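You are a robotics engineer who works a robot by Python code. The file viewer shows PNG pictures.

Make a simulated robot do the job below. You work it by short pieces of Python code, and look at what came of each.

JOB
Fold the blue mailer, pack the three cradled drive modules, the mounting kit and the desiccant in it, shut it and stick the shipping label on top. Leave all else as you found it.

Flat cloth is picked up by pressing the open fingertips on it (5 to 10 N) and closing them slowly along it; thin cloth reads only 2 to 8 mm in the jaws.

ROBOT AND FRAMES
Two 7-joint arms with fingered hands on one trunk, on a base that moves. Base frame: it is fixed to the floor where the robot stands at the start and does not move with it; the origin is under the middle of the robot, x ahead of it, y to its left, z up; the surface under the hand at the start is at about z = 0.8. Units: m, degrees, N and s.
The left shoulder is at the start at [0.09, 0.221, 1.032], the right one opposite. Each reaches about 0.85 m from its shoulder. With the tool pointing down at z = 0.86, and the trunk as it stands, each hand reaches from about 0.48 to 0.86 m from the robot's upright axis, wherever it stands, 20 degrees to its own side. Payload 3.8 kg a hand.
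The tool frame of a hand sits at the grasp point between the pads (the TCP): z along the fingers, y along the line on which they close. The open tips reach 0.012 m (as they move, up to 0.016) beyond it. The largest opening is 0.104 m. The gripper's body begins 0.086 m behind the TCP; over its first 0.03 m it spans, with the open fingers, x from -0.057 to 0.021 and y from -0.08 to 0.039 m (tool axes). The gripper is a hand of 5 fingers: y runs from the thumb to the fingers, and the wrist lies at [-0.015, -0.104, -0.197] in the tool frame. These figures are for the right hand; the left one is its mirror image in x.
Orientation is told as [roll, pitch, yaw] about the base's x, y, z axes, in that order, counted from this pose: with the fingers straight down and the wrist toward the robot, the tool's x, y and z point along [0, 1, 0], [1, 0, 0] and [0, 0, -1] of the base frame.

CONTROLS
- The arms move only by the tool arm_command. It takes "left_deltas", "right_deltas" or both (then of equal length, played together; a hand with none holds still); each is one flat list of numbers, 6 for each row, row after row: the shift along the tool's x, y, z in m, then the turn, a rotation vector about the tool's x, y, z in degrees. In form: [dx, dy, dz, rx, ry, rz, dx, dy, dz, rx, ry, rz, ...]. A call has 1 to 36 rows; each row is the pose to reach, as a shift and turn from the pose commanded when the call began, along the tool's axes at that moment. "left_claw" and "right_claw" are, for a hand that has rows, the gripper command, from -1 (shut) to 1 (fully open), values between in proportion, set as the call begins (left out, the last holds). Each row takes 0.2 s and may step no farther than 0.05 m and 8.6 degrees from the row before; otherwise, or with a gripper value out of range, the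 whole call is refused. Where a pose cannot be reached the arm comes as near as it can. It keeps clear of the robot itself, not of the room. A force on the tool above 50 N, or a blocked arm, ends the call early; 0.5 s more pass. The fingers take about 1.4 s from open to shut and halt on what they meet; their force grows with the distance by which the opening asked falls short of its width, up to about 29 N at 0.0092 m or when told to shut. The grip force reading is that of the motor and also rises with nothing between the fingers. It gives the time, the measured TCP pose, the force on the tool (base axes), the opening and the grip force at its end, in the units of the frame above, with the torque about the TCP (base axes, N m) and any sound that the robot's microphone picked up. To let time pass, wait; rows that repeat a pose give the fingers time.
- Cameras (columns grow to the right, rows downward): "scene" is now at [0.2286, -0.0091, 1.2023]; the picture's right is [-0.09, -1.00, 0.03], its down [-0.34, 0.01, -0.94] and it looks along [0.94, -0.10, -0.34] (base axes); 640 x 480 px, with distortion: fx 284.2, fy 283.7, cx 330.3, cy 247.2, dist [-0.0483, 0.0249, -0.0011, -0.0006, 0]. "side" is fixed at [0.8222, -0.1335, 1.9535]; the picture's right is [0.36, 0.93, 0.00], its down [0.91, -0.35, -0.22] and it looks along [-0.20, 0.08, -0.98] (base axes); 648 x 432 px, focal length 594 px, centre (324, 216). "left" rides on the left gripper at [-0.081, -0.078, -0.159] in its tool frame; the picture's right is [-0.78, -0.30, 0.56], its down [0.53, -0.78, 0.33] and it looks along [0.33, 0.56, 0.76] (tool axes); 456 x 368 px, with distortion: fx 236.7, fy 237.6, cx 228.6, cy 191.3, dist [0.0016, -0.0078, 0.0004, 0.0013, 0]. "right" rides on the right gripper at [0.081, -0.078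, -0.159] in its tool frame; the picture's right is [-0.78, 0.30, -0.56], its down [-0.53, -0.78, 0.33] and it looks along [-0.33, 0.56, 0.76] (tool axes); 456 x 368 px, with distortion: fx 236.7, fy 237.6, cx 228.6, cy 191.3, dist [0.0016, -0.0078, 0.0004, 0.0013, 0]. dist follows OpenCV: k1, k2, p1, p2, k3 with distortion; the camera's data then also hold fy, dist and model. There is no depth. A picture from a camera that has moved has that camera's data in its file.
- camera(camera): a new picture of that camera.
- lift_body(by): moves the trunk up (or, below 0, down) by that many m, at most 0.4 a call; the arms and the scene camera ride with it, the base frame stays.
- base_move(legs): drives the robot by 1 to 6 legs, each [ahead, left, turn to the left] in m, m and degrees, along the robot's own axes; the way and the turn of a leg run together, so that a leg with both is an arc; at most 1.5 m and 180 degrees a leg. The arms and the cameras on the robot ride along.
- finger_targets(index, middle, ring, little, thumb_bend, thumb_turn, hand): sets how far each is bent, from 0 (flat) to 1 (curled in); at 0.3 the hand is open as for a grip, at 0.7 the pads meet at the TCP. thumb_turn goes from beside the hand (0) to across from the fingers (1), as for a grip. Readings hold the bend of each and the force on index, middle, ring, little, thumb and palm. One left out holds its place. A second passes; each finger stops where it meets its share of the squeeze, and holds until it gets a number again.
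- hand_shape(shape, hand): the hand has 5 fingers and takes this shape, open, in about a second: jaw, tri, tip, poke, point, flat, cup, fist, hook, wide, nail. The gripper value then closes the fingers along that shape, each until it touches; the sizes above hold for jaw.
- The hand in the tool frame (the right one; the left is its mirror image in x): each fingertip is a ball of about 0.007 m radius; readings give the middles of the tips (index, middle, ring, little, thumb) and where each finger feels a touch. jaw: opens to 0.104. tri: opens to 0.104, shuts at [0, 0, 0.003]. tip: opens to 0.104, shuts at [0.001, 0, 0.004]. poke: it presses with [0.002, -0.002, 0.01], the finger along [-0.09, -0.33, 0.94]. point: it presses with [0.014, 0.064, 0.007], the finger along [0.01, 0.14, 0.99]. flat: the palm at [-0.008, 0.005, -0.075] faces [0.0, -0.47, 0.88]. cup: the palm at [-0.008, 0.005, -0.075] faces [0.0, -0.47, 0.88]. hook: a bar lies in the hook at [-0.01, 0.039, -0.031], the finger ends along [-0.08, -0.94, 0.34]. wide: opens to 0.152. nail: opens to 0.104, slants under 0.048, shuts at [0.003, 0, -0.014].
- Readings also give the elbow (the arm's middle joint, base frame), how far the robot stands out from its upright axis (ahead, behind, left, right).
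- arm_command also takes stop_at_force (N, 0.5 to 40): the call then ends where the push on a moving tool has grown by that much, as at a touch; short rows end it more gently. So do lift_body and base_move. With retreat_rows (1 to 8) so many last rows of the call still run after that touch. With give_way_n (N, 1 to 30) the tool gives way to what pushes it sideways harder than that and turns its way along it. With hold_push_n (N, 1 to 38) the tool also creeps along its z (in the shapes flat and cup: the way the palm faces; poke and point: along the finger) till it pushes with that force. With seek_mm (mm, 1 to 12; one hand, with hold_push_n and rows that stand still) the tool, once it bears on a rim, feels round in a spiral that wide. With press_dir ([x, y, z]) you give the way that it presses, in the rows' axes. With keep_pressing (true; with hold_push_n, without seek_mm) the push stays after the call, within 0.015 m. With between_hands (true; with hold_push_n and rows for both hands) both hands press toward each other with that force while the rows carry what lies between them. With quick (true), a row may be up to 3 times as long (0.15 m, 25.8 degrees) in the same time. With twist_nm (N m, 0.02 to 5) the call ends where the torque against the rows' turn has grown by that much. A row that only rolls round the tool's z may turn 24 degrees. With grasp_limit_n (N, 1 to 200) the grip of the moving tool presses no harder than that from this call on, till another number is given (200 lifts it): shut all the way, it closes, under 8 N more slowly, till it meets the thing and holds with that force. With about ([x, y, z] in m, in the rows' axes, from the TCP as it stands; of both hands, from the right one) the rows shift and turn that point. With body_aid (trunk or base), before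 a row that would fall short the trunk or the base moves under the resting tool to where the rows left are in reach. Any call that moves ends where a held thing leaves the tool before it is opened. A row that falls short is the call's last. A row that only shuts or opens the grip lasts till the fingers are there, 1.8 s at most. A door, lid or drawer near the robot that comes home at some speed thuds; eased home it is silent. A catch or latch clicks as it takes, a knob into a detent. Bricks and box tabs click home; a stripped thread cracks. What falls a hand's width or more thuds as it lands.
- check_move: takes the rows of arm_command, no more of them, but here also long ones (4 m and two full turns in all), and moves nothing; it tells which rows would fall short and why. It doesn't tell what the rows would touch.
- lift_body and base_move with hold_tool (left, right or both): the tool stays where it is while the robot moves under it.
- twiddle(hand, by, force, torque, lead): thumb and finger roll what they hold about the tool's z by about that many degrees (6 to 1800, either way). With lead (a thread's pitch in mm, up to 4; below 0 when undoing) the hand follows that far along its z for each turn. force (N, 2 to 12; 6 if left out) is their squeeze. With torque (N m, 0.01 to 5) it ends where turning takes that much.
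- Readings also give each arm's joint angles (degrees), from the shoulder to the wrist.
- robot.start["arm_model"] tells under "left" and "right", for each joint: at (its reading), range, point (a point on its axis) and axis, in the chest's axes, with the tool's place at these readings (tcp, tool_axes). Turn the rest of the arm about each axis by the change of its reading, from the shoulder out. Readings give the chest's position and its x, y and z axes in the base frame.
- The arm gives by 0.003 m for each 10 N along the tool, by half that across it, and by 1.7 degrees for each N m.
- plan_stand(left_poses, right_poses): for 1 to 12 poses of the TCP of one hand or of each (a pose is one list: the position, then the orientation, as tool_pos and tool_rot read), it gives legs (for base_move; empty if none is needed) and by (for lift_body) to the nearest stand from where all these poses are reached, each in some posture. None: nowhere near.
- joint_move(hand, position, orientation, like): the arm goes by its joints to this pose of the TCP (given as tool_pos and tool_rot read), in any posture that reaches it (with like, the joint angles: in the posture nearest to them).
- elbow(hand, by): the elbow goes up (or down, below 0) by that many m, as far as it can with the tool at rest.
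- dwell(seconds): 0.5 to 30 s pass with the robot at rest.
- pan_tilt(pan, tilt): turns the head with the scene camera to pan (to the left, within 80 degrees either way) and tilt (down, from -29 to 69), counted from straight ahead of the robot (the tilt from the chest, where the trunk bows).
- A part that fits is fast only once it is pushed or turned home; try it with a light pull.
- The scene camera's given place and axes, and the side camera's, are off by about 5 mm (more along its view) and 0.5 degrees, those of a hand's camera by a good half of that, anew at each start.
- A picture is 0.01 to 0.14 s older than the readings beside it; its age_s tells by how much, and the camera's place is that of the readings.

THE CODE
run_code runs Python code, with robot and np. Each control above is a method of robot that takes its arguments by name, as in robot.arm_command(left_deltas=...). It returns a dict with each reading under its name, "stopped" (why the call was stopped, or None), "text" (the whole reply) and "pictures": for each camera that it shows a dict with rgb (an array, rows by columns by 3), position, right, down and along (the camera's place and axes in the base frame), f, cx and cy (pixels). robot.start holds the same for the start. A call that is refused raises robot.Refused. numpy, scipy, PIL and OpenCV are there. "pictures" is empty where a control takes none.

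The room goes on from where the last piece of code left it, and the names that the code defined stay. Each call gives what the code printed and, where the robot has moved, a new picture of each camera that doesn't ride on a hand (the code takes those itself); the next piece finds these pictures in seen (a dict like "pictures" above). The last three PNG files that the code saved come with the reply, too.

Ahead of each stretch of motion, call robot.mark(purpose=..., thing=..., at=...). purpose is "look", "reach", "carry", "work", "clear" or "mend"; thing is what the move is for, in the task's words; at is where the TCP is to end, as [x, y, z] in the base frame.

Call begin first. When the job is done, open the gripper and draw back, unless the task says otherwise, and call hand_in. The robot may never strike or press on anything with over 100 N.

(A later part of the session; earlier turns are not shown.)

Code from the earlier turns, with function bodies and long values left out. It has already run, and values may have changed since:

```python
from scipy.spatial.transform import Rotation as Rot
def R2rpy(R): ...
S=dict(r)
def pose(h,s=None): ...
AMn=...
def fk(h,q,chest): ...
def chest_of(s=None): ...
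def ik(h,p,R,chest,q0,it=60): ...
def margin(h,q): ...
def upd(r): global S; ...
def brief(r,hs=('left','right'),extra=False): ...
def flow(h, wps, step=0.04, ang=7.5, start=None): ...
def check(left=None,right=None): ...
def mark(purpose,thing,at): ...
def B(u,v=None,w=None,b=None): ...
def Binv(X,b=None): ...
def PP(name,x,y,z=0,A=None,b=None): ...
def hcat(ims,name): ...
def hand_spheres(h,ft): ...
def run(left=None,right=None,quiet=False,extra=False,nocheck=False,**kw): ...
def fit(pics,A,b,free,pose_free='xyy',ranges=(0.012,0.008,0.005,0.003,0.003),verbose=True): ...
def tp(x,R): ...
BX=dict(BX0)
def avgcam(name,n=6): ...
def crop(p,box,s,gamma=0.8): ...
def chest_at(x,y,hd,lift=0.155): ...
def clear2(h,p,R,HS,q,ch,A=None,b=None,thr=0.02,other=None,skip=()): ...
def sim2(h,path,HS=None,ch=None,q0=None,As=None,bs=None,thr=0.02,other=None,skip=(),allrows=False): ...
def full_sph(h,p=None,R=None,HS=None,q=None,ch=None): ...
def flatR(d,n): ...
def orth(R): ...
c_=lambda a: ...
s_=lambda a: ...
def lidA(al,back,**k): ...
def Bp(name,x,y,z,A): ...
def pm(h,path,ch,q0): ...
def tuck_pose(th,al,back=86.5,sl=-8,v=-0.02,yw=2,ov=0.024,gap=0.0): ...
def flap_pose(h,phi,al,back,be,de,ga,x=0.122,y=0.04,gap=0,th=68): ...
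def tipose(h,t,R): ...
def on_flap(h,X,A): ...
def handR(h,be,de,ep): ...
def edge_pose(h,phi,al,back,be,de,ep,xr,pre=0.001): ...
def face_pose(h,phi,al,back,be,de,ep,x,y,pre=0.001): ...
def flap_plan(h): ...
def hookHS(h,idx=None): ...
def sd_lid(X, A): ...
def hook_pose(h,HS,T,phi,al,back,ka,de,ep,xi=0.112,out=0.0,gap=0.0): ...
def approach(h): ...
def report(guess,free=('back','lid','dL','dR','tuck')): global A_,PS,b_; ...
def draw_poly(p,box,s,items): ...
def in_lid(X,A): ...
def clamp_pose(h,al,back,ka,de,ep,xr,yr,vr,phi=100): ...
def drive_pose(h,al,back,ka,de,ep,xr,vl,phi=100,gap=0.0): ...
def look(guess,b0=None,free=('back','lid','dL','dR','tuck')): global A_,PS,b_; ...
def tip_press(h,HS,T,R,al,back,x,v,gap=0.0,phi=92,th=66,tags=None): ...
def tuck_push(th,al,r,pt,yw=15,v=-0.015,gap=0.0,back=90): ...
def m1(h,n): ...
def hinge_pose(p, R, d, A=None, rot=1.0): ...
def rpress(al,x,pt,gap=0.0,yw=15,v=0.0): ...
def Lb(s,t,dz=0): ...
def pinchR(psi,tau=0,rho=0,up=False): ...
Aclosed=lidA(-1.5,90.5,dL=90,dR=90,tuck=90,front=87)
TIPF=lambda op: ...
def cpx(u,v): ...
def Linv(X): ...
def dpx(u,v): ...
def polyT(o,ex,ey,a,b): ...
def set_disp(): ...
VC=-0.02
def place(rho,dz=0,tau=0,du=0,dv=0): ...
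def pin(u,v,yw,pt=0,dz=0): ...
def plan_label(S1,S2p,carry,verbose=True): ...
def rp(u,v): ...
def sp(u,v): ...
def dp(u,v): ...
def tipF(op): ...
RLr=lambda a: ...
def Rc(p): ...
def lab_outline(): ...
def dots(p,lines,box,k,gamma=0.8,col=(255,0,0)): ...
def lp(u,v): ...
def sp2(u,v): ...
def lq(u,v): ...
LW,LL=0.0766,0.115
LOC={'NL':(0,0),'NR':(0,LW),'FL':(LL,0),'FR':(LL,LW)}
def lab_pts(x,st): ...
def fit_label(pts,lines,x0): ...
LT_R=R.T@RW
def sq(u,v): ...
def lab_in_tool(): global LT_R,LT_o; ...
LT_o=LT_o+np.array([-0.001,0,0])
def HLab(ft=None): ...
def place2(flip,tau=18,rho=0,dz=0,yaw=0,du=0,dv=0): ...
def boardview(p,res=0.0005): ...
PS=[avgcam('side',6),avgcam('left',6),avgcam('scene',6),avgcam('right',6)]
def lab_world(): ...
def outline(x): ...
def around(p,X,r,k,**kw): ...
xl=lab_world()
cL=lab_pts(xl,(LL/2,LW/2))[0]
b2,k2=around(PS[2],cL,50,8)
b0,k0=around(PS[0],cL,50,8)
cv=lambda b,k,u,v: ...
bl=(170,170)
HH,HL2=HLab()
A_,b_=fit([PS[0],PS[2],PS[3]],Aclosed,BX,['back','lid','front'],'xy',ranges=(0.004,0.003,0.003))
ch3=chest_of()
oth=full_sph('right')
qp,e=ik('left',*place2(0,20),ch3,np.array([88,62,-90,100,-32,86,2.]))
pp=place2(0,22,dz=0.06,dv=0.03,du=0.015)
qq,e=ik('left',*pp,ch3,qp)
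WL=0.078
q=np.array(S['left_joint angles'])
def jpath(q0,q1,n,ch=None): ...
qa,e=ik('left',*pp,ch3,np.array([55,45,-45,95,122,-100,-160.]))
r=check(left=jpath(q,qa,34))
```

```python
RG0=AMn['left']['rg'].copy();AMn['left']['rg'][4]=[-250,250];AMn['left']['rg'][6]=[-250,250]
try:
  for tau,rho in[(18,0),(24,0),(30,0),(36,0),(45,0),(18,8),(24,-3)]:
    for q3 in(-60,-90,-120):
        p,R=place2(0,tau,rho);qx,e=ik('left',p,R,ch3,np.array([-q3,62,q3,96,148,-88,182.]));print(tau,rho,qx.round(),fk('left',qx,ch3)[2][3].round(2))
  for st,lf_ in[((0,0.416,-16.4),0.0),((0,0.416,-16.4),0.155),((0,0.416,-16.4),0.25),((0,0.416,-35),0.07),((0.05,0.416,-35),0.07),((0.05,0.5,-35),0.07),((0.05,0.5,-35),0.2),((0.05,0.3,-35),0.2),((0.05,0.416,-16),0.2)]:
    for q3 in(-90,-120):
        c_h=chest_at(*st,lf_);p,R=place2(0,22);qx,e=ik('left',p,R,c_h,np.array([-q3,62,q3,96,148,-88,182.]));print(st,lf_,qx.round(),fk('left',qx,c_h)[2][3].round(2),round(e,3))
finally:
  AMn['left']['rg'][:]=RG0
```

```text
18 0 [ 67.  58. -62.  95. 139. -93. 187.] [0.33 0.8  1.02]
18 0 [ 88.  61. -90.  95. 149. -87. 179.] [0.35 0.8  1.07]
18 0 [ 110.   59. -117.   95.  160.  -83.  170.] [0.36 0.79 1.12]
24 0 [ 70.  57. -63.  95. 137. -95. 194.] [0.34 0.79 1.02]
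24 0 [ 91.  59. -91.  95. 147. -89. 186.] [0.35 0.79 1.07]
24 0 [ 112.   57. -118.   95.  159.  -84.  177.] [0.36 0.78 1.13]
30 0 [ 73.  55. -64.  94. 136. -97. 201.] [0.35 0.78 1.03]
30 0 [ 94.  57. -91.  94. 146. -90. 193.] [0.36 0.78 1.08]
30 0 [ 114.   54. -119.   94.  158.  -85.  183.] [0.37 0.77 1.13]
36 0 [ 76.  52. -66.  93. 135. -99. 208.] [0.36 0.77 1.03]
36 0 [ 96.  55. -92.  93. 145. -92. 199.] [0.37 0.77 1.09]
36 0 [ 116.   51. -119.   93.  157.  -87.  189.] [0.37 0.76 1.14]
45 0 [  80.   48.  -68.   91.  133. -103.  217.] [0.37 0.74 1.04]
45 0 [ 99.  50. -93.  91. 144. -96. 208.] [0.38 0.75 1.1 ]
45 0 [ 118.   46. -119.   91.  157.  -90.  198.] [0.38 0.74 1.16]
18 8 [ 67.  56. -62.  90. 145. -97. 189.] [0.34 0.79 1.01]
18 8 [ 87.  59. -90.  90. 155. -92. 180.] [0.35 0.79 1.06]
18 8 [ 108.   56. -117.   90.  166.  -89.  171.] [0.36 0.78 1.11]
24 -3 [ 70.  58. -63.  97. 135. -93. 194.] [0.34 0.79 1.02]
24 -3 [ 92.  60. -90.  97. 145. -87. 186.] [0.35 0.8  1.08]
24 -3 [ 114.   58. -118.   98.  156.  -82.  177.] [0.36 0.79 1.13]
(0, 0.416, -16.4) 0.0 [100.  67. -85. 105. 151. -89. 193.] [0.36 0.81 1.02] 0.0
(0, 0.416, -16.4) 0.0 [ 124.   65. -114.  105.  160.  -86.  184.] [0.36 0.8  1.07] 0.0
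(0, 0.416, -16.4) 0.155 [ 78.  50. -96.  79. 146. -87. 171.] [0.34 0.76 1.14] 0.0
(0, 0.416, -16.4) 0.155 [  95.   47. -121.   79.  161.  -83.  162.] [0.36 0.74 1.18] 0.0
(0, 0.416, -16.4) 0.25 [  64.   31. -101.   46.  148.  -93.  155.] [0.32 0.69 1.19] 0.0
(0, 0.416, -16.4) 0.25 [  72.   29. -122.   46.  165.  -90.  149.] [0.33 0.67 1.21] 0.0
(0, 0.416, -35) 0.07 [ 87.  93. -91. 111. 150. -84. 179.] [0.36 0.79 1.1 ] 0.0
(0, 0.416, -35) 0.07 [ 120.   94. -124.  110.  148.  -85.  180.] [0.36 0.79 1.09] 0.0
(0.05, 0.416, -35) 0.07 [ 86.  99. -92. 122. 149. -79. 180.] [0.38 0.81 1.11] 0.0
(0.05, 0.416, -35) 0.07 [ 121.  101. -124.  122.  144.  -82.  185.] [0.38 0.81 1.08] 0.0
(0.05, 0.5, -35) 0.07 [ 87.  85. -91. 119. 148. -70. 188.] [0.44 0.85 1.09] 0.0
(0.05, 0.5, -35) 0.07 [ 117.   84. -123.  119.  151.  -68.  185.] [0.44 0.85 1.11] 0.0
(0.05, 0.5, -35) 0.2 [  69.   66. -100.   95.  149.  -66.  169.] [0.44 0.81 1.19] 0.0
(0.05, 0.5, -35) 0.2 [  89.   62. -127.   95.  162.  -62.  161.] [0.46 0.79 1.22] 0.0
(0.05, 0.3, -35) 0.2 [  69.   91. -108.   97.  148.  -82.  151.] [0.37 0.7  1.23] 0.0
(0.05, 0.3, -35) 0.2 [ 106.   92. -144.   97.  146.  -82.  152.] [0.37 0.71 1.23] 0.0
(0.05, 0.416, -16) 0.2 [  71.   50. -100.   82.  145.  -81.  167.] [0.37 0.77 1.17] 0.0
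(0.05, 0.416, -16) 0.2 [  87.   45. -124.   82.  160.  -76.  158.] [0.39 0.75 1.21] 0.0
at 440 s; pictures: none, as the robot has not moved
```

```python
st=S['robot x, y, heading'];pcur,Rcur=pose('left');qcur=np.array(S['left_joint angles'])
cnow=chest_of();cm=chest_at(*st,0.07);print(cnow[0]-cm[0],np.degrees(Rot.from_matrix(cnow[1].T@cm[1]).magnitude()))
for by in(0.08,0.11,0.14,0.17):
  for hold in(0,1):
    q=qcur.copy()
    for l in np.linspace(0,by,6)[1:]:
        c_h=chest_at(*st,0.065+l);p0_=pcur+[0,0,0 if hold else l];q,e=ik('left',p0_,Rcur,c_h,q)
    for tau in(15,19):
        path=flow('left',[place2(0,tau,dz=0.05,dv=0.01,du=0.01),place2(0,tau)],start=(p0_,Rcur));qx=q.copy();ms=[];es_=[]
        for a,b in path: qx,e=ik('left',a,b,c_h,qx);ms.append(margin('left',qx).min());es_.append(e)
        p2,R2=pin(0.045,-0.02,40);q2,e2=ik('right',p2,R2,c_h,S['right_joint angles'])
        print(by,'hold' if hold else 'ride',tau,q.round(),'->',qx.round(),'min m %.0f e %.3f'%(min(ms),max(es_)),'| right',q2.round(),round(e2,3))
```

```text
[ 0.0001  0.0023 -0.0047] 0.3827440225152623
0.08 ride 15 [ 73.  59. -62.  82. 111. -49. 154.] -> [ 71.  52. -86.  79. 144. -89. 166.] min m 1 e 0.000 | right [ 73.   7. -77.  73.  69. -56.  -5.] 0.0
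0.08 ride 19 [ 73.  59. -62.  82. 111. -49. 154.] -> [  83.   51. -102.   80.  151.  -86.  166.] min m 1 e 0.000 | right [ 73.   7. -77.  73.  69. -56.  -5.] 0.0
0.08 hold 15 [ 65.  57. -63.  79. 114. -42. 145.] -> [ 69.  52. -83.  79. 143. -89. 167.] min m 1 e 0.000 | right [ 73.   7. -77.  73.  69. -56.  -5.] 0.0
0.08 hold 19 [ 65.  57. -63.  79. 114. -42. 145.] -> [ 81.  52. -99.  80. 149. -86. 167.] min m 1 e 0.000 | right [ 73.   7. -77.  73.  69. -56.  -5.] 0.0
0.11 ride 15 [ 72.  57. -63.  78. 112. -49. 152.] -> [ 60.  47. -76.  71. 137. -93. 165.] min m 1 e 0.000 | right [ 69.   5. -78.  67.  70. -52.  -9.] 0.0
0.11 ride 19 [ 72.  57. -63.  78. 112. -49. 152.] -> [ 70.  47. -91.  72. 144. -89. 166.] min m 1 e 0.000 | right [ 69.   5. -78.  67.  70. -52.  -9.] 0.0
0.11 hold 15 [ 61.  53. -63.  72. 116. -42. 139.] -> [ 59.  47. -75.  71. 137. -93. 166.] min m 2 e 0.000 | right [ 69.   5. -78.  67.  70. -52.  -9.] 0.0
0.11 hold 19 [ 61.  53. -63.  72. 116. -42. 139.] -> [ 67.  47. -86.  72. 141. -90. 167.] min m 1 e 0.000 | right [ 69.   5. -78.  67.  70. -52.  -9.] 0.0
0.14 ride 15 [ 71.  54. -64.  75. 112. -50. 150.] -> [ 57.  41. -77.  62. 136. -94. 161.] min m 5 e 0.000 | right [ 66.   2. -79.  59.  72. -48. -15.] 0.0
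0.14 ride 19 [ 71.  54. -64.  75. 112. -50. 150.] -> [ 59.  42. -79.  63. 135. -94. 165.] min m 1 e 0.000 | right [ 66.   2. -79.  59.  72. -48. -15.] 0.0
0.14 hold 15 [ 57.  48. -63.  65. 119. -42. 133.] -> [ 56.  41. -77.  62. 135. -94. 161.] min m 7 e 0.000 | right [ 66.   2. -79.  59.  72. -48. -15.] 0.0
0.14 hold 19 [ 57.  48. -63.  65. 119. -42. 133.] -> [ 58.  41. -78.  63. 134. -94. 165.] min m 2 e 0.000 | right [ 66.   2. -79.  59.  72. -48. -15.] 0.0
0.17 ride 15 [ 70.  52. -64.  71. 113. -51. 148.] -> [ 54.  34. -79.  49. 135. -97. 155.] min m 8 e 0.000 | right [ 62.  -2. -80.  49.  76. -45. -22.] 0.0
0.17 ride 19 [ 70.  52. -64.  71. 113. -51. 148.] -> [ 56.  35. -79.  51. 134. -96. 160.] min m 4 e 0.000 | right [ 62.  -2. -80.  49.  76. -45. -22.] 0.0
0.17 hold 15 [ 54.  42. -63.  55. 121. -43. 125.] -> [ 54.  34. -78.  49. 134. -97. 155.] min m 12 e 0.000 | right [ 62.  -2. -80.  49.  76. -45. -22.] 0.0
0.17 hold 19 [ 54.  42. -63.  55. 121. -43. 125.] -> [ 55.  35. -79.  51. 133. -96. 160.] min m 7 e 0.000 | right [ 62.  -2. -80.  49.  76. -45. -22.] 0.0
at 440 s; pictures: none, as the robot has not moved
```

```python
mark('carry','shipping label',pose('left')[0])
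r=upd(robot.lift_body(by=0.155,hold_tool='both'));brief(r,extra=False);print(S['left_fingertips'],S['chest position'])
ch3=chest_of();oth=full_sph('right')
for tau in(15,18):
    path=flow('left',[place2(0,tau,dz=0.035,dv=0.008,du=0.008),place2(0,tau)])
    q,w=sim2('left',path,HL2,As=Aclosed,thr=0.015,other=oth);print(q.round());check(left=path)
```

```text
t 442.5 stopped: None
  left [0.6997, 0.453, 0.9848] [100.8, 77.2, -136.8] F [0.0, 0.5, -0.2] T [-0.02, 0.02, 0.02] op 0.0003 g 11.7 ff [11.4, 0.1, 0.0, 0.1, 14.1, 0.0] q [55.7, 48.7, -63.1, 66.6, 118.7, -39.9, 131.8]
  right [0.4075, 0.2472, 1.0263] [8.4, 1.1, 23.6] F [-0.2, 0.4, 0.3] T [0.02, 0.02, -0.01] op 0.0967 g 0.1 ff [0.1, 0.0, 0.0, 0.0, 0.1, 0.0] q [64.0, 48.3, -66.7, 115.9, 66.5, -63.3, 26.9]
[[-0.0041, -0.0031, 0.001], [0.0089, -0.0018, -0.0585], [0.0253, -0.0052, -0.0662], [0.0368, -0.005, -0.0708], [0.007, 0.0051, -0.0013]] [-0.0209, 0.4215, 1.2709]
l 11 [0.437 0.424 0.893] e0 j7:13 el [0.31 0.73 1.13] cam-back:2 cam-eBL:2 cam-sL:-0 cam-tL:3 cam-iL:4 label-lid:-5 cam-dL:6
[ 56.  41. -77.  61. 135. -93. 159.]
12 rows: every row is in reach
left fingertips at the last pose, as now bent (base frame): [[0.441, 0.424, 0.891], [0.448, 0.474, 0.924], [0.449, 0.475, 0.942], [0.447, 0.476, 0.955], [0.431, 0.424, 0.9]]
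l 8 [0.466 0.44  0.95 ] e0 j7:8 el [0.3  0.78 1.17] 
l 9 [0.453 0.436 0.941] e0 j7:7 el [0.31 0.77 1.16] 
l 10 [0.443 0.433 0.931] e0 j7:6 el [0.32 0.75 1.15] 
l 11 [0.437 0.423 0.896] e0 j7:9 el [0.32 0.73 1.14] cam-back:6 cam-eBL:7 cam-sL:5 cam-tL:7 cam-iL:8 label-lid:-4 cam-dL:9
[ 57.  41. -78.  62. 134. -93. 163.]
12 rows: every row is in reach
left fingertips at the last pose, as now bent (base frame): [[0.441, 0.423, 0.893], [0.448, 0.471, 0.929], [0.449, 0.472, 0.947], [0.447, 0.472, 0.96], [0.432, 0.423, 0.903]]
at 443 s; pictures: scene, side
```

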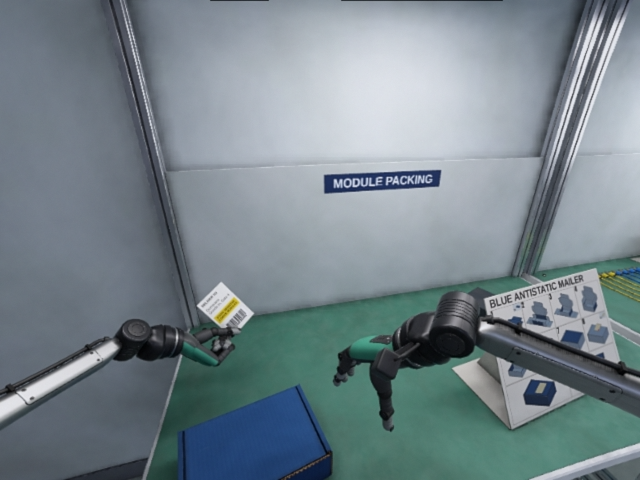

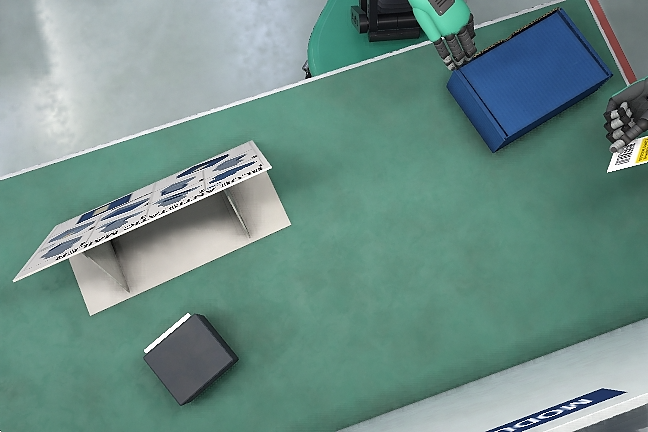

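```python
TAU=20
path=flow('left',[place2(0,TAU-4,dz=0.06,dv=0.012,du=0.03),place2(0,TAU,dz=0.02)],step=0.035,ang=7)
q,w=sim2('left',path,HL2,As=Aclosed,thr=0.03,other=oth);print(q.round());check(left=path+[place2(0,TAU)])
if w>0.01:
    mark('look','blue mailer lid',pose('left')[0])
    upd(robot.pan_tilt(pan=15,tilt=45))
    mark('carry','shipping label',path[-1][0])
    r=run(left=path,extra=True);print(S['left_touch'])
    PS=[avgcam('side',6),avgcam('left',6),avgcam('scene',6),avgcam('right',6)]
    xl=lab_world();cL=lab_pts(xl,(LL/2,LW/2))[0]
    tgt=[np.array([B(-0.0575,VC+0.0383,WL),B(0.0575,VC+0.0383,WL),B(0.0575,VC-0.0383,WL),B(-0.0575,VC-0.0383,WL),B(-0.0575,VC+0.0383,WL)])]
    hcat([dots(PS[1],outline(xl)+tgt,(0,0,456,368),2),dots(PS[0],outline(xl),(480,10,620,130),7)],'f.png')
    hcat([dots(PS[2],outline(xl),*around(PS[2],cL,70,6)),dots(PS[3],outline(xl)+tgt,(0,0,300,250),3)],'g.png')
```

```text
l 11 [0.453 0.436 0.944] e0 j7:6 el [0.32 0.74 1.16] 
l 12 [0.437 0.423 0.918] e0 j7:4 el [0.32 0.74 1.15] cam-back:26 cam-eBL:28 cam-sL:25 cam-tL:27 cam-iL:27 label-lid:16 cam-dL:28
[ 59.  43. -77.  67. 134. -93. 168.]
14 rows: every row is in reach
left fingertips at the last pose, as now bent (base frame): [[0.441, 0.423, 0.895], [0.449, 0.47, 0.933], [0.45, 0.47, 0.951], [0.448, 0.469, 0.964], [0.432, 0.422, 0.905]]
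t 447.0 stopped: None
  > left joints allow a turn about the tool's z of: [360.0, -20.0]
  left [0.4361, 0.4226, 0.9203] [63.9, 6.7, 164.4] F [-1.1, 0.1, 0.0] T [0.01, 0.07, -0.03] op 0.0003 g 11.6 ff [11.3, 0.0, 0.0, 0.0, 14.0, 0.0] q [57.3, 43.4, -75.1, 67.6, 132.8, -93.6, 168.7]
    bend [0.73, 1.0, 1.0, 1.0, 0.71, 1.0] tips [[-0.0041, -0.0031, 0.001], [0.0089, -0.0018, -0.0585], [0.0253, -0.0052, -0.0662], [0.0368, -0.005, -0.0708], [0.007, 0.0051, -0.0013]]
[[0.0002, 0.0063, -0.0147], None, None, None, [0.0018, 0.0053, -0.0015]]
at 447 s; pictures: scene, side, f.png, g.png
```

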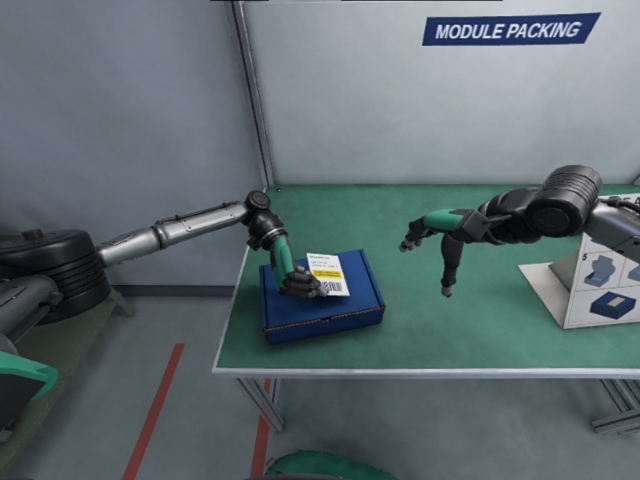

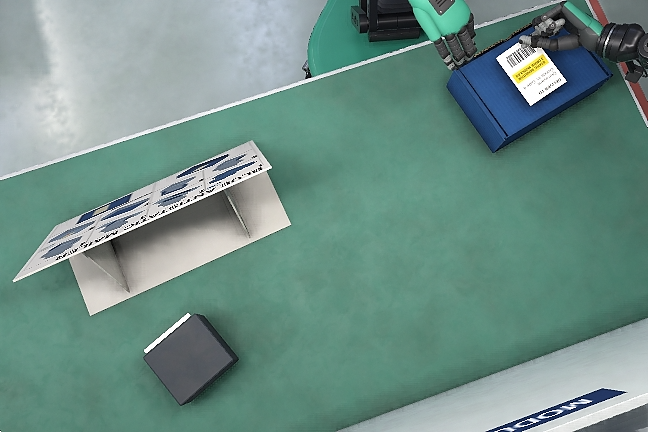

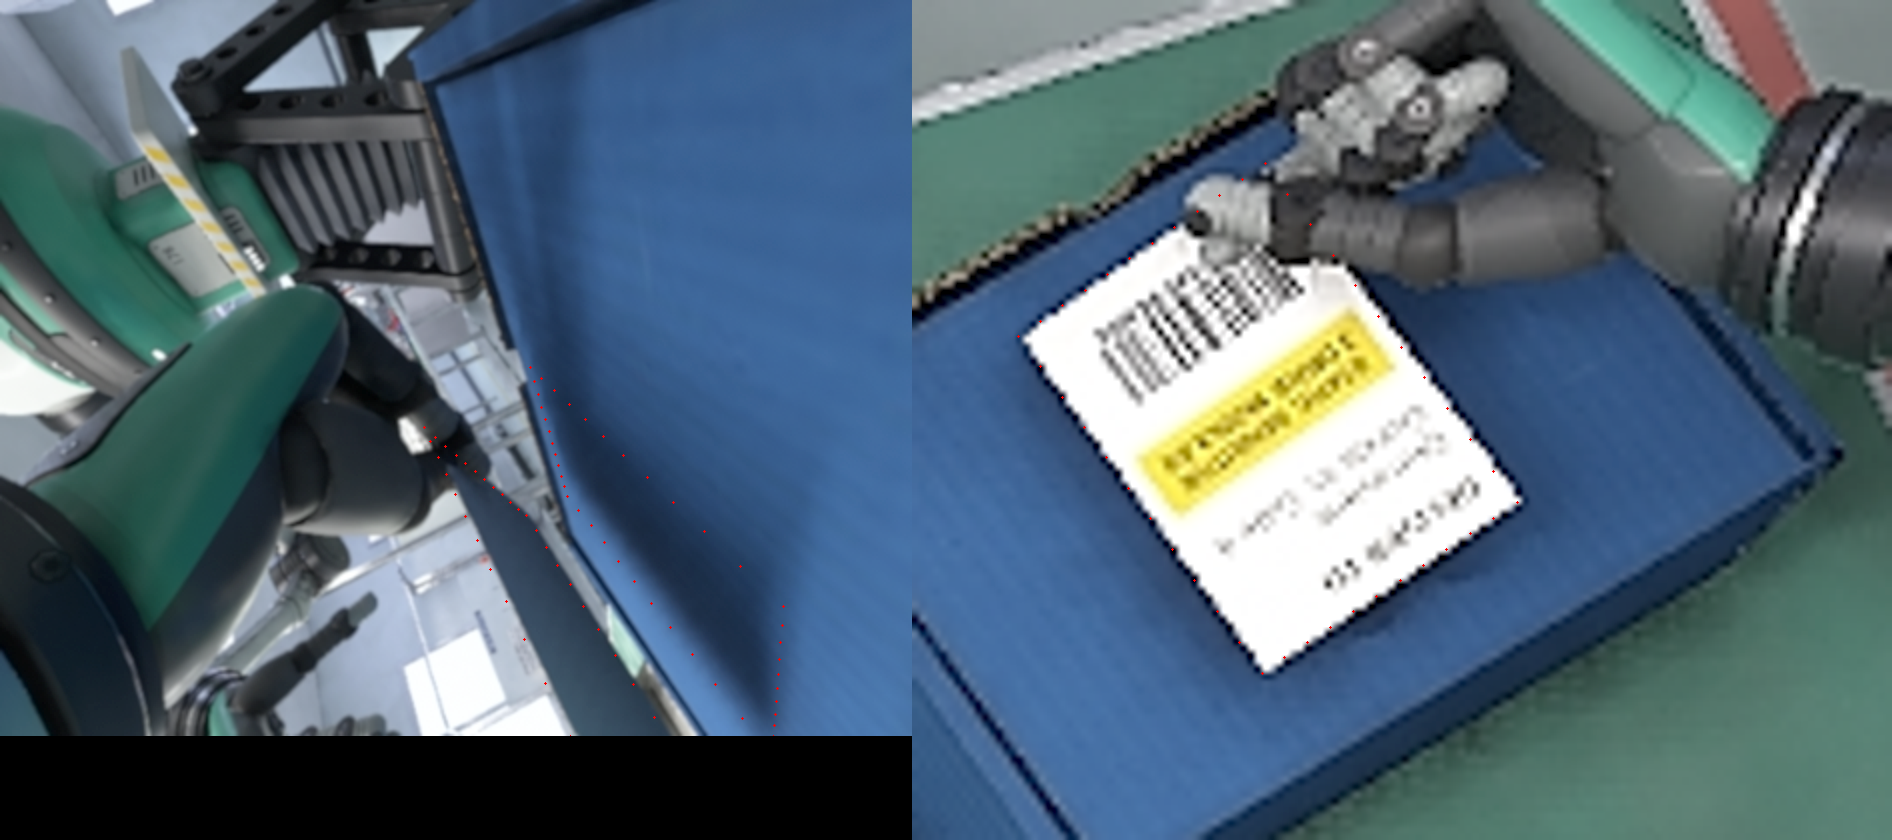

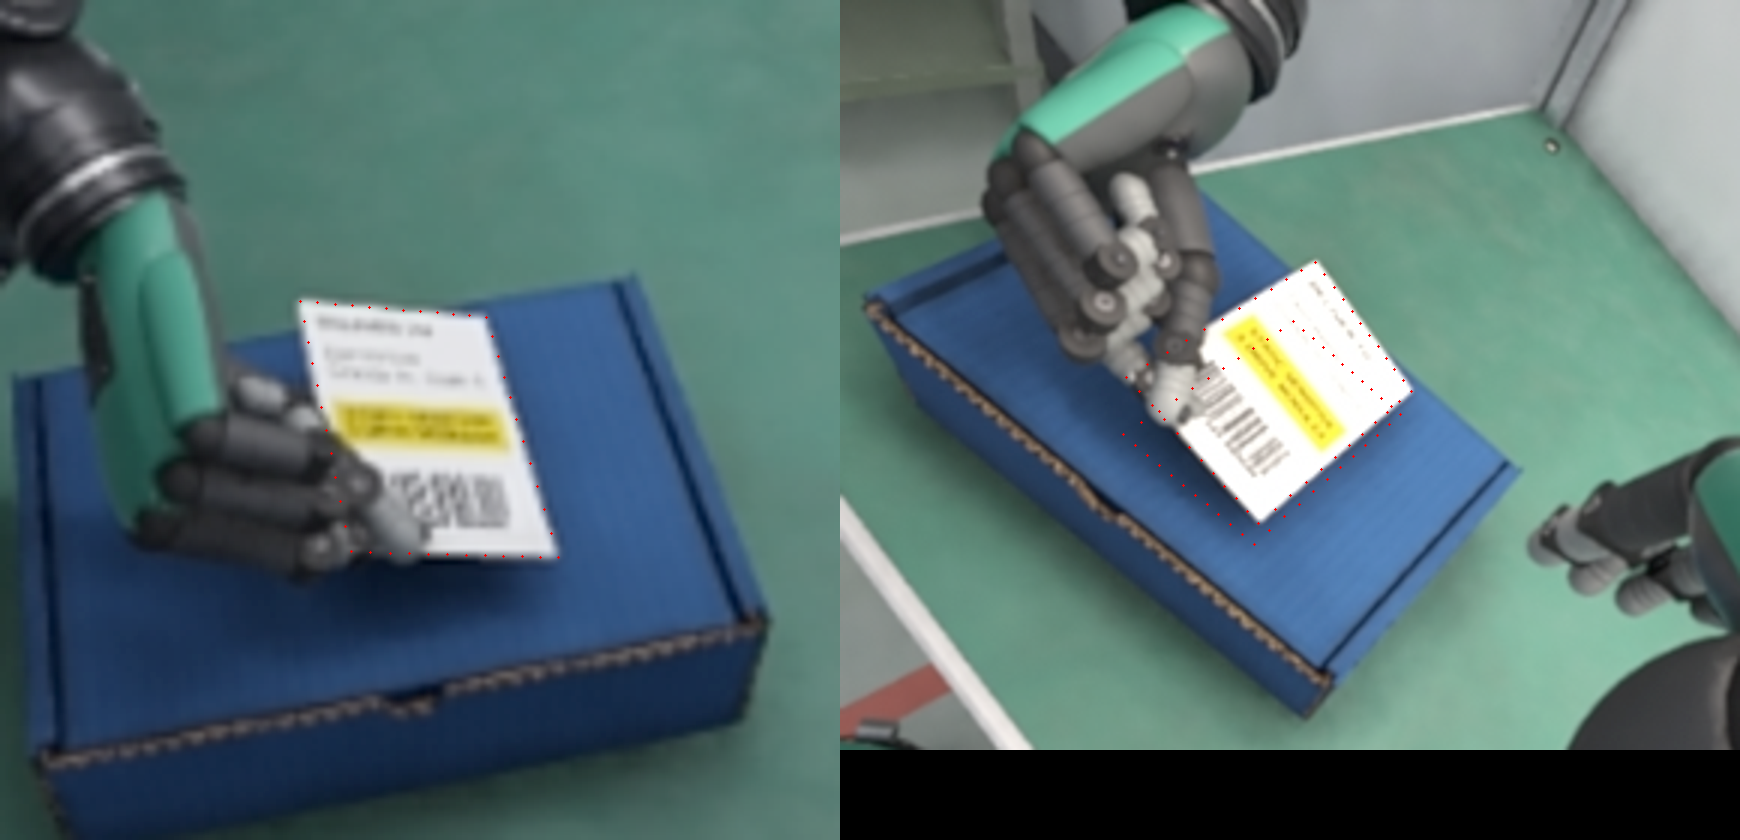

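```python
b2,_=around(PS[2],cL,70,6);b0=(480,10)
XL=fit_label([(PS[2],'FL',cv(b2,6,298,298)),(PS[2],'FR',cv(b2,6,489,317)),(PS[2],'NR',cv(b2,6,559,560)),(PS[0],'NR',cv(b0,7,1022-912,340)),(PS[0],'FR',cv(b0,7,1268-912,676)),(PS[0],'FL',cv(b0,7,1524-912,502)),(PS[3],'NR',cv((0,0),3,1260-840,524)),(PS[3],'FR',cv((0,0),3,1414-840,390)),(PS[3],'FL',cv((0,0),3,1316-840,259))],[],xl)
for k in LOC: print(k,Binv(lab_pts(XL,LOC[k])[0]).round(4),'model',Binv(lab_pts(xl,LOC[k])[0]).round(4))
A_,b_=fit([PS[0],PS[2],PS[3]],lidA(-2,91,dL=90,dR=90,tuck=90,front=86),BX,['back','lid','front'],'xy',ranges=(0.003,0.003));print('alpha',180-A_['back']-A_['lid'],[Binv(PP('lid',x,0,0,A_)).round(4) for x in(0.025,0.14)])
Aclosed=lidA(-2,91,dL=90,dR=90,tuck=90,front=86)
fin=place2(0,17.5,rho=-2,dz=-0.001)
xf=np.r_[fin[0]+fin[1]@LT_o,Rot.from_matrix(fin[1]@LT_R).as_rotvec()]
for k in LOC: print(k,Binv(lab_pts(xf,LOC[k])[0]).round(4))
print('cam',Binv(fin[0]+fin[1]@np.array([-0.085,-0.085,-0.169])).round(3))
sim2('left',[fin],HH,As=Aclosed,thr=0.02);sim2('left',[fin],hand_spheres('left',tipF(0.04)),As=Aclosed,thr=0.02)
```

```text
res [ 0.3  0.  -0.6 -0.6 -0.3 -0.4 -0.3  0.3 -0.3 -0.3 -0.5 -0.1 -0.2 -0.2 -0.4 -0.2  0.2  0.3]
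NL [-0.0578  0.0138  0.1254] model [-0.0582  0.0137  0.1265]
NR [-0.0573 -0.058   0.0989] model [-0.0583 -0.0582  0.1003]
FL [0.0572 0.0138 0.1277] model [0.0568 0.0138 0.1263]
FR [ 0.0577 -0.058   0.1012] model [ 0.0567 -0.0582  0.1001]
c [0.4835 0.4359 0.801 ] yaw 10.19 tilt [0. 0. 0.] {'back': 91.3, 'lid': 91.2, 'front': 85.3} n [304, 405, 394] med 0.52
alpha -2.4929218435332956 [array([0.0575, 0.    , 0.0784]), array([-0.0574,  0.    ,  0.0734])]
NL [-0.0583  0.0148  0.1   ]
NR [-0.0575 -0.0583  0.077 ]
FL [0.0566 0.0148 0.104 ]
FR [ 0.0574 -0.0583  0.081 ]
cam [0.109 0.129 0.102]
l 0 [0.436 0.423 0.895] e0 j7:9 el [0.31 0.74 1.13] cam-back:8 cam-eBL:9 cam-sL:6 cam-tL:8 cam-iL:9 index3-lid:7 cam-dL:11
l 0 [0.436 0.423 0.895] e0 j7:9 el [0.31 0.74 1.13] index2-front:5 cam-back:8 cam-eBL:9 cam-sL:6 cam-tL:8 cam-iL:9 index3-lid:6 index2-tuck:6 cam-dL:11
at 447 s; pictures: none, as the robot has not moved
```

```python
lab_in_tool();HH,HL2=HLab()
fin=place2(0,17.5,rho=-2.5,dz=-0.002)
Pd=flow('left',[fin],step=0.007)
mark('carry','shipping label',fin[0])
r=run(left=Pd,stop_at_force=3,extra=True)
PS=[avgcam('side',6),avgcam('left',6),avgcam('scene',6),avgcam('right',6)]
xl=lab_world();cL=lab_pts(xl,(LL/2,LW/2))[0]
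for k in LOC: print(k,Binv(lab_pts(xl,LOC[k])[0]).round(4))
hcat([crop(PS[1],(150,130,400,368),4,gamma=0.6),dots(PS[0],outline(xl),(480,10,640,130),6)],'f.png')
hcat([dots(PS[2],outline(xl),*around(PS[2],cL,70,6)),dots(PS[3],outline(xl),(0,0,300,250),3)],'g.png')
```

```text
NL in tool [ 0.0013  0.0153 -0.0155]
axes in tool: far [-0.268 -0.897 -0.353] left [-0.018  0.371 -0.929] top [ 0.963 -0.242 -0.115]
index [ 0.0121  0.022  -0.0026]
thumb [0.0026 0.0171 0.0064]
touch [0.008  0.0041 0.0011]
touch [0.0038 0.0167 0.0013]
t 448.5 stopped: None
  > left joints allow a turn about the tool's z of: [360.0, -30.0]
  left [0.4364, 0.4244, 0.8944] [65.5, 9.5, 164.6] F [0.1, 0.3, 0.4] T [0.02, -0.03, -0.01] op 0.0003 g 11.9 ff [11.4, 0.0, 0.0, 0.0, 14.1, 0.0] q [54.8, 42.0, -74.8, 64.2, 131.5, -92.4, 162.6]
    bend [0.73, 1.0, 1.0, 1.0, 0.71, 1.0] tips [[-0.0041, -0.0031, 0.001], [0.0089, -0.0018, -0.0585], [0.0253, -0.0052, -0.0662], [0.0368, -0.005, -0.0708], [0.007, 0.0051, -0.0013]]
NL [-0.0573  0.0158  0.0984]
NR [-0.056  -0.0572  0.0752]
FL [0.0575 0.0159 0.1043]
FR [ 0.0588 -0.0571  0.0811]
at 448 s; pictures: scene, side, f.png, g.png
```

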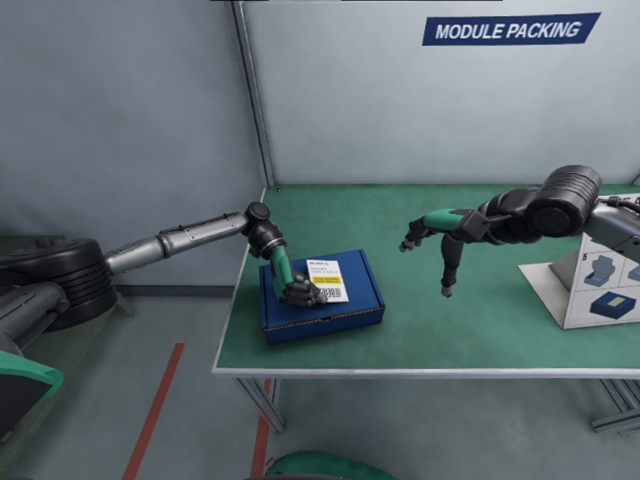

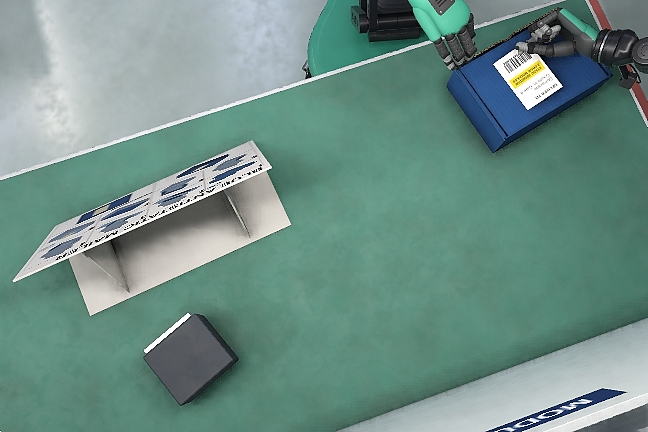

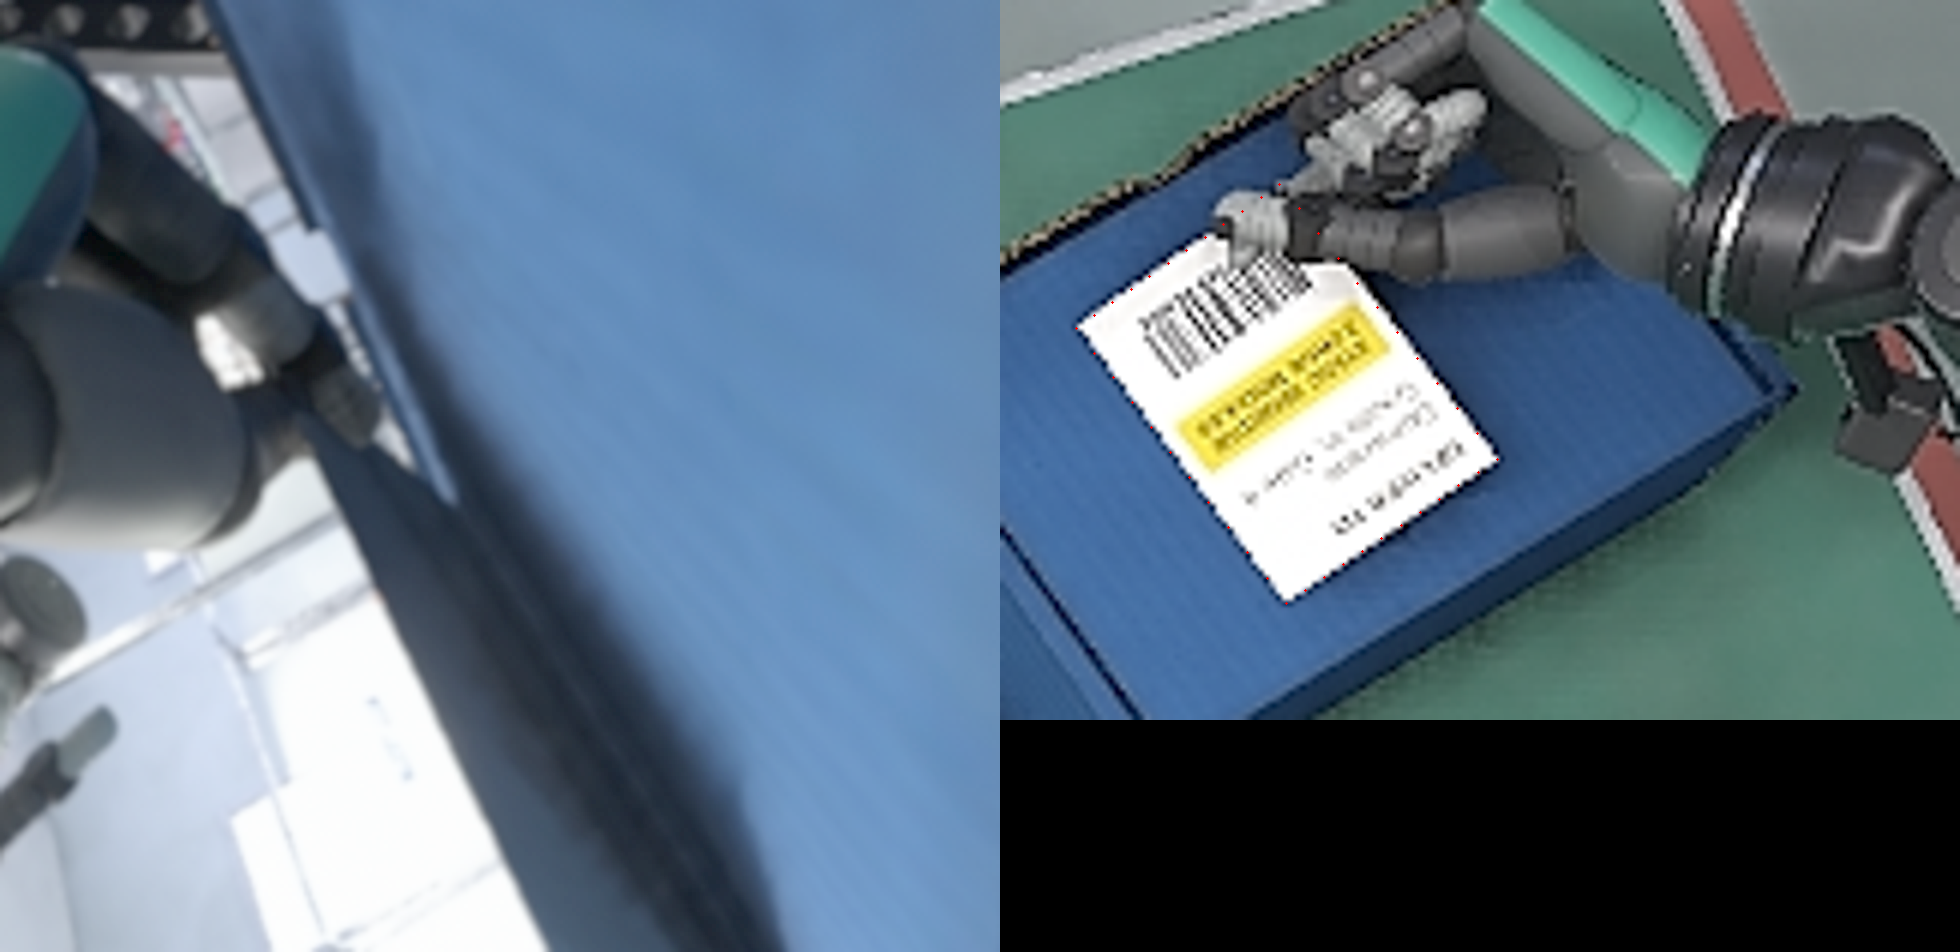

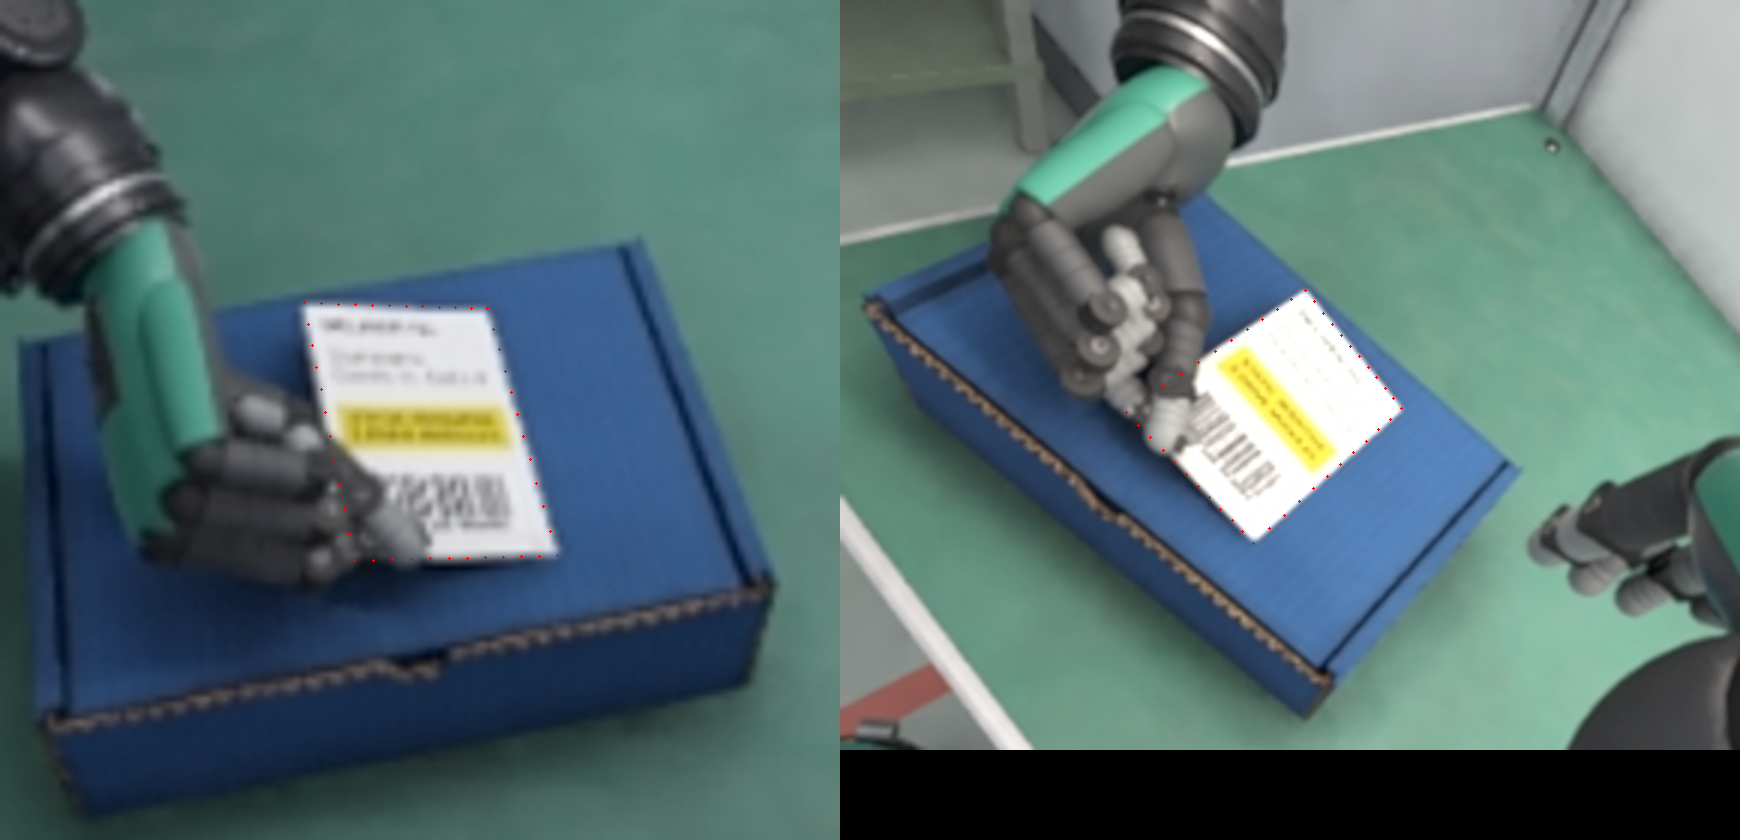

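```python
mark('clear','shipping label',pose('left')[0])
r=upd(robot.arm_command(left_deltas=[0.0]*6*3,left_claw=2*0.038/0.104-1));brief(r,('left',),True);print(S['left_touch'])
PS=[avgcam('side',6),avgcam('left',6),avgcam('scene',6),avgcam('right',6)]
hcat([crop(PS[1],(150,130,400,368),4,gamma=0.6),dots(PS[0],tgt,(480,10,640,130),6)],'f.png')
hcat([dots(PS[2],tgt,*around(PS[2],cL,70,6)),dots(PS[3],tgt,(0,0,300,250),3)],'g.png')
```

```text
t 449.8 stopped: None
  > left joints allow a turn about the tool's z of: [360.0, -30.0]
  left [0.4364, 0.4243, 0.8945] [65.5, 9.5, 164.6] F [0.5, 0.6, 0.1] T [0.02, 0.0, 0.0] op 0.0396 g 0.1 ff [0.1, 0.0, 0.0, 0.1, 0.0, 0.1] q [54.9, 42.0, -74.9, 64.2, 131.5, -92.4, 162.6]
    bend [0.54, 0.93, 0.95, 0.96, 0.55, 1.0] tips [[-0.0001, 0.0273, 0.0035], [0.0087, -0.0037, -0.0472], [0.0255, -0.0065, -0.0555], [0.0371, -0.0084, -0.0621], [-0.0005, -0.0263, 0.0039]]
[[-0.0002, 0.0053, -0.0146], None, None, None, [0.0022, 0.0048, -0.001]]
at 450 s; pictures: scene, side, f.png, g.png
```

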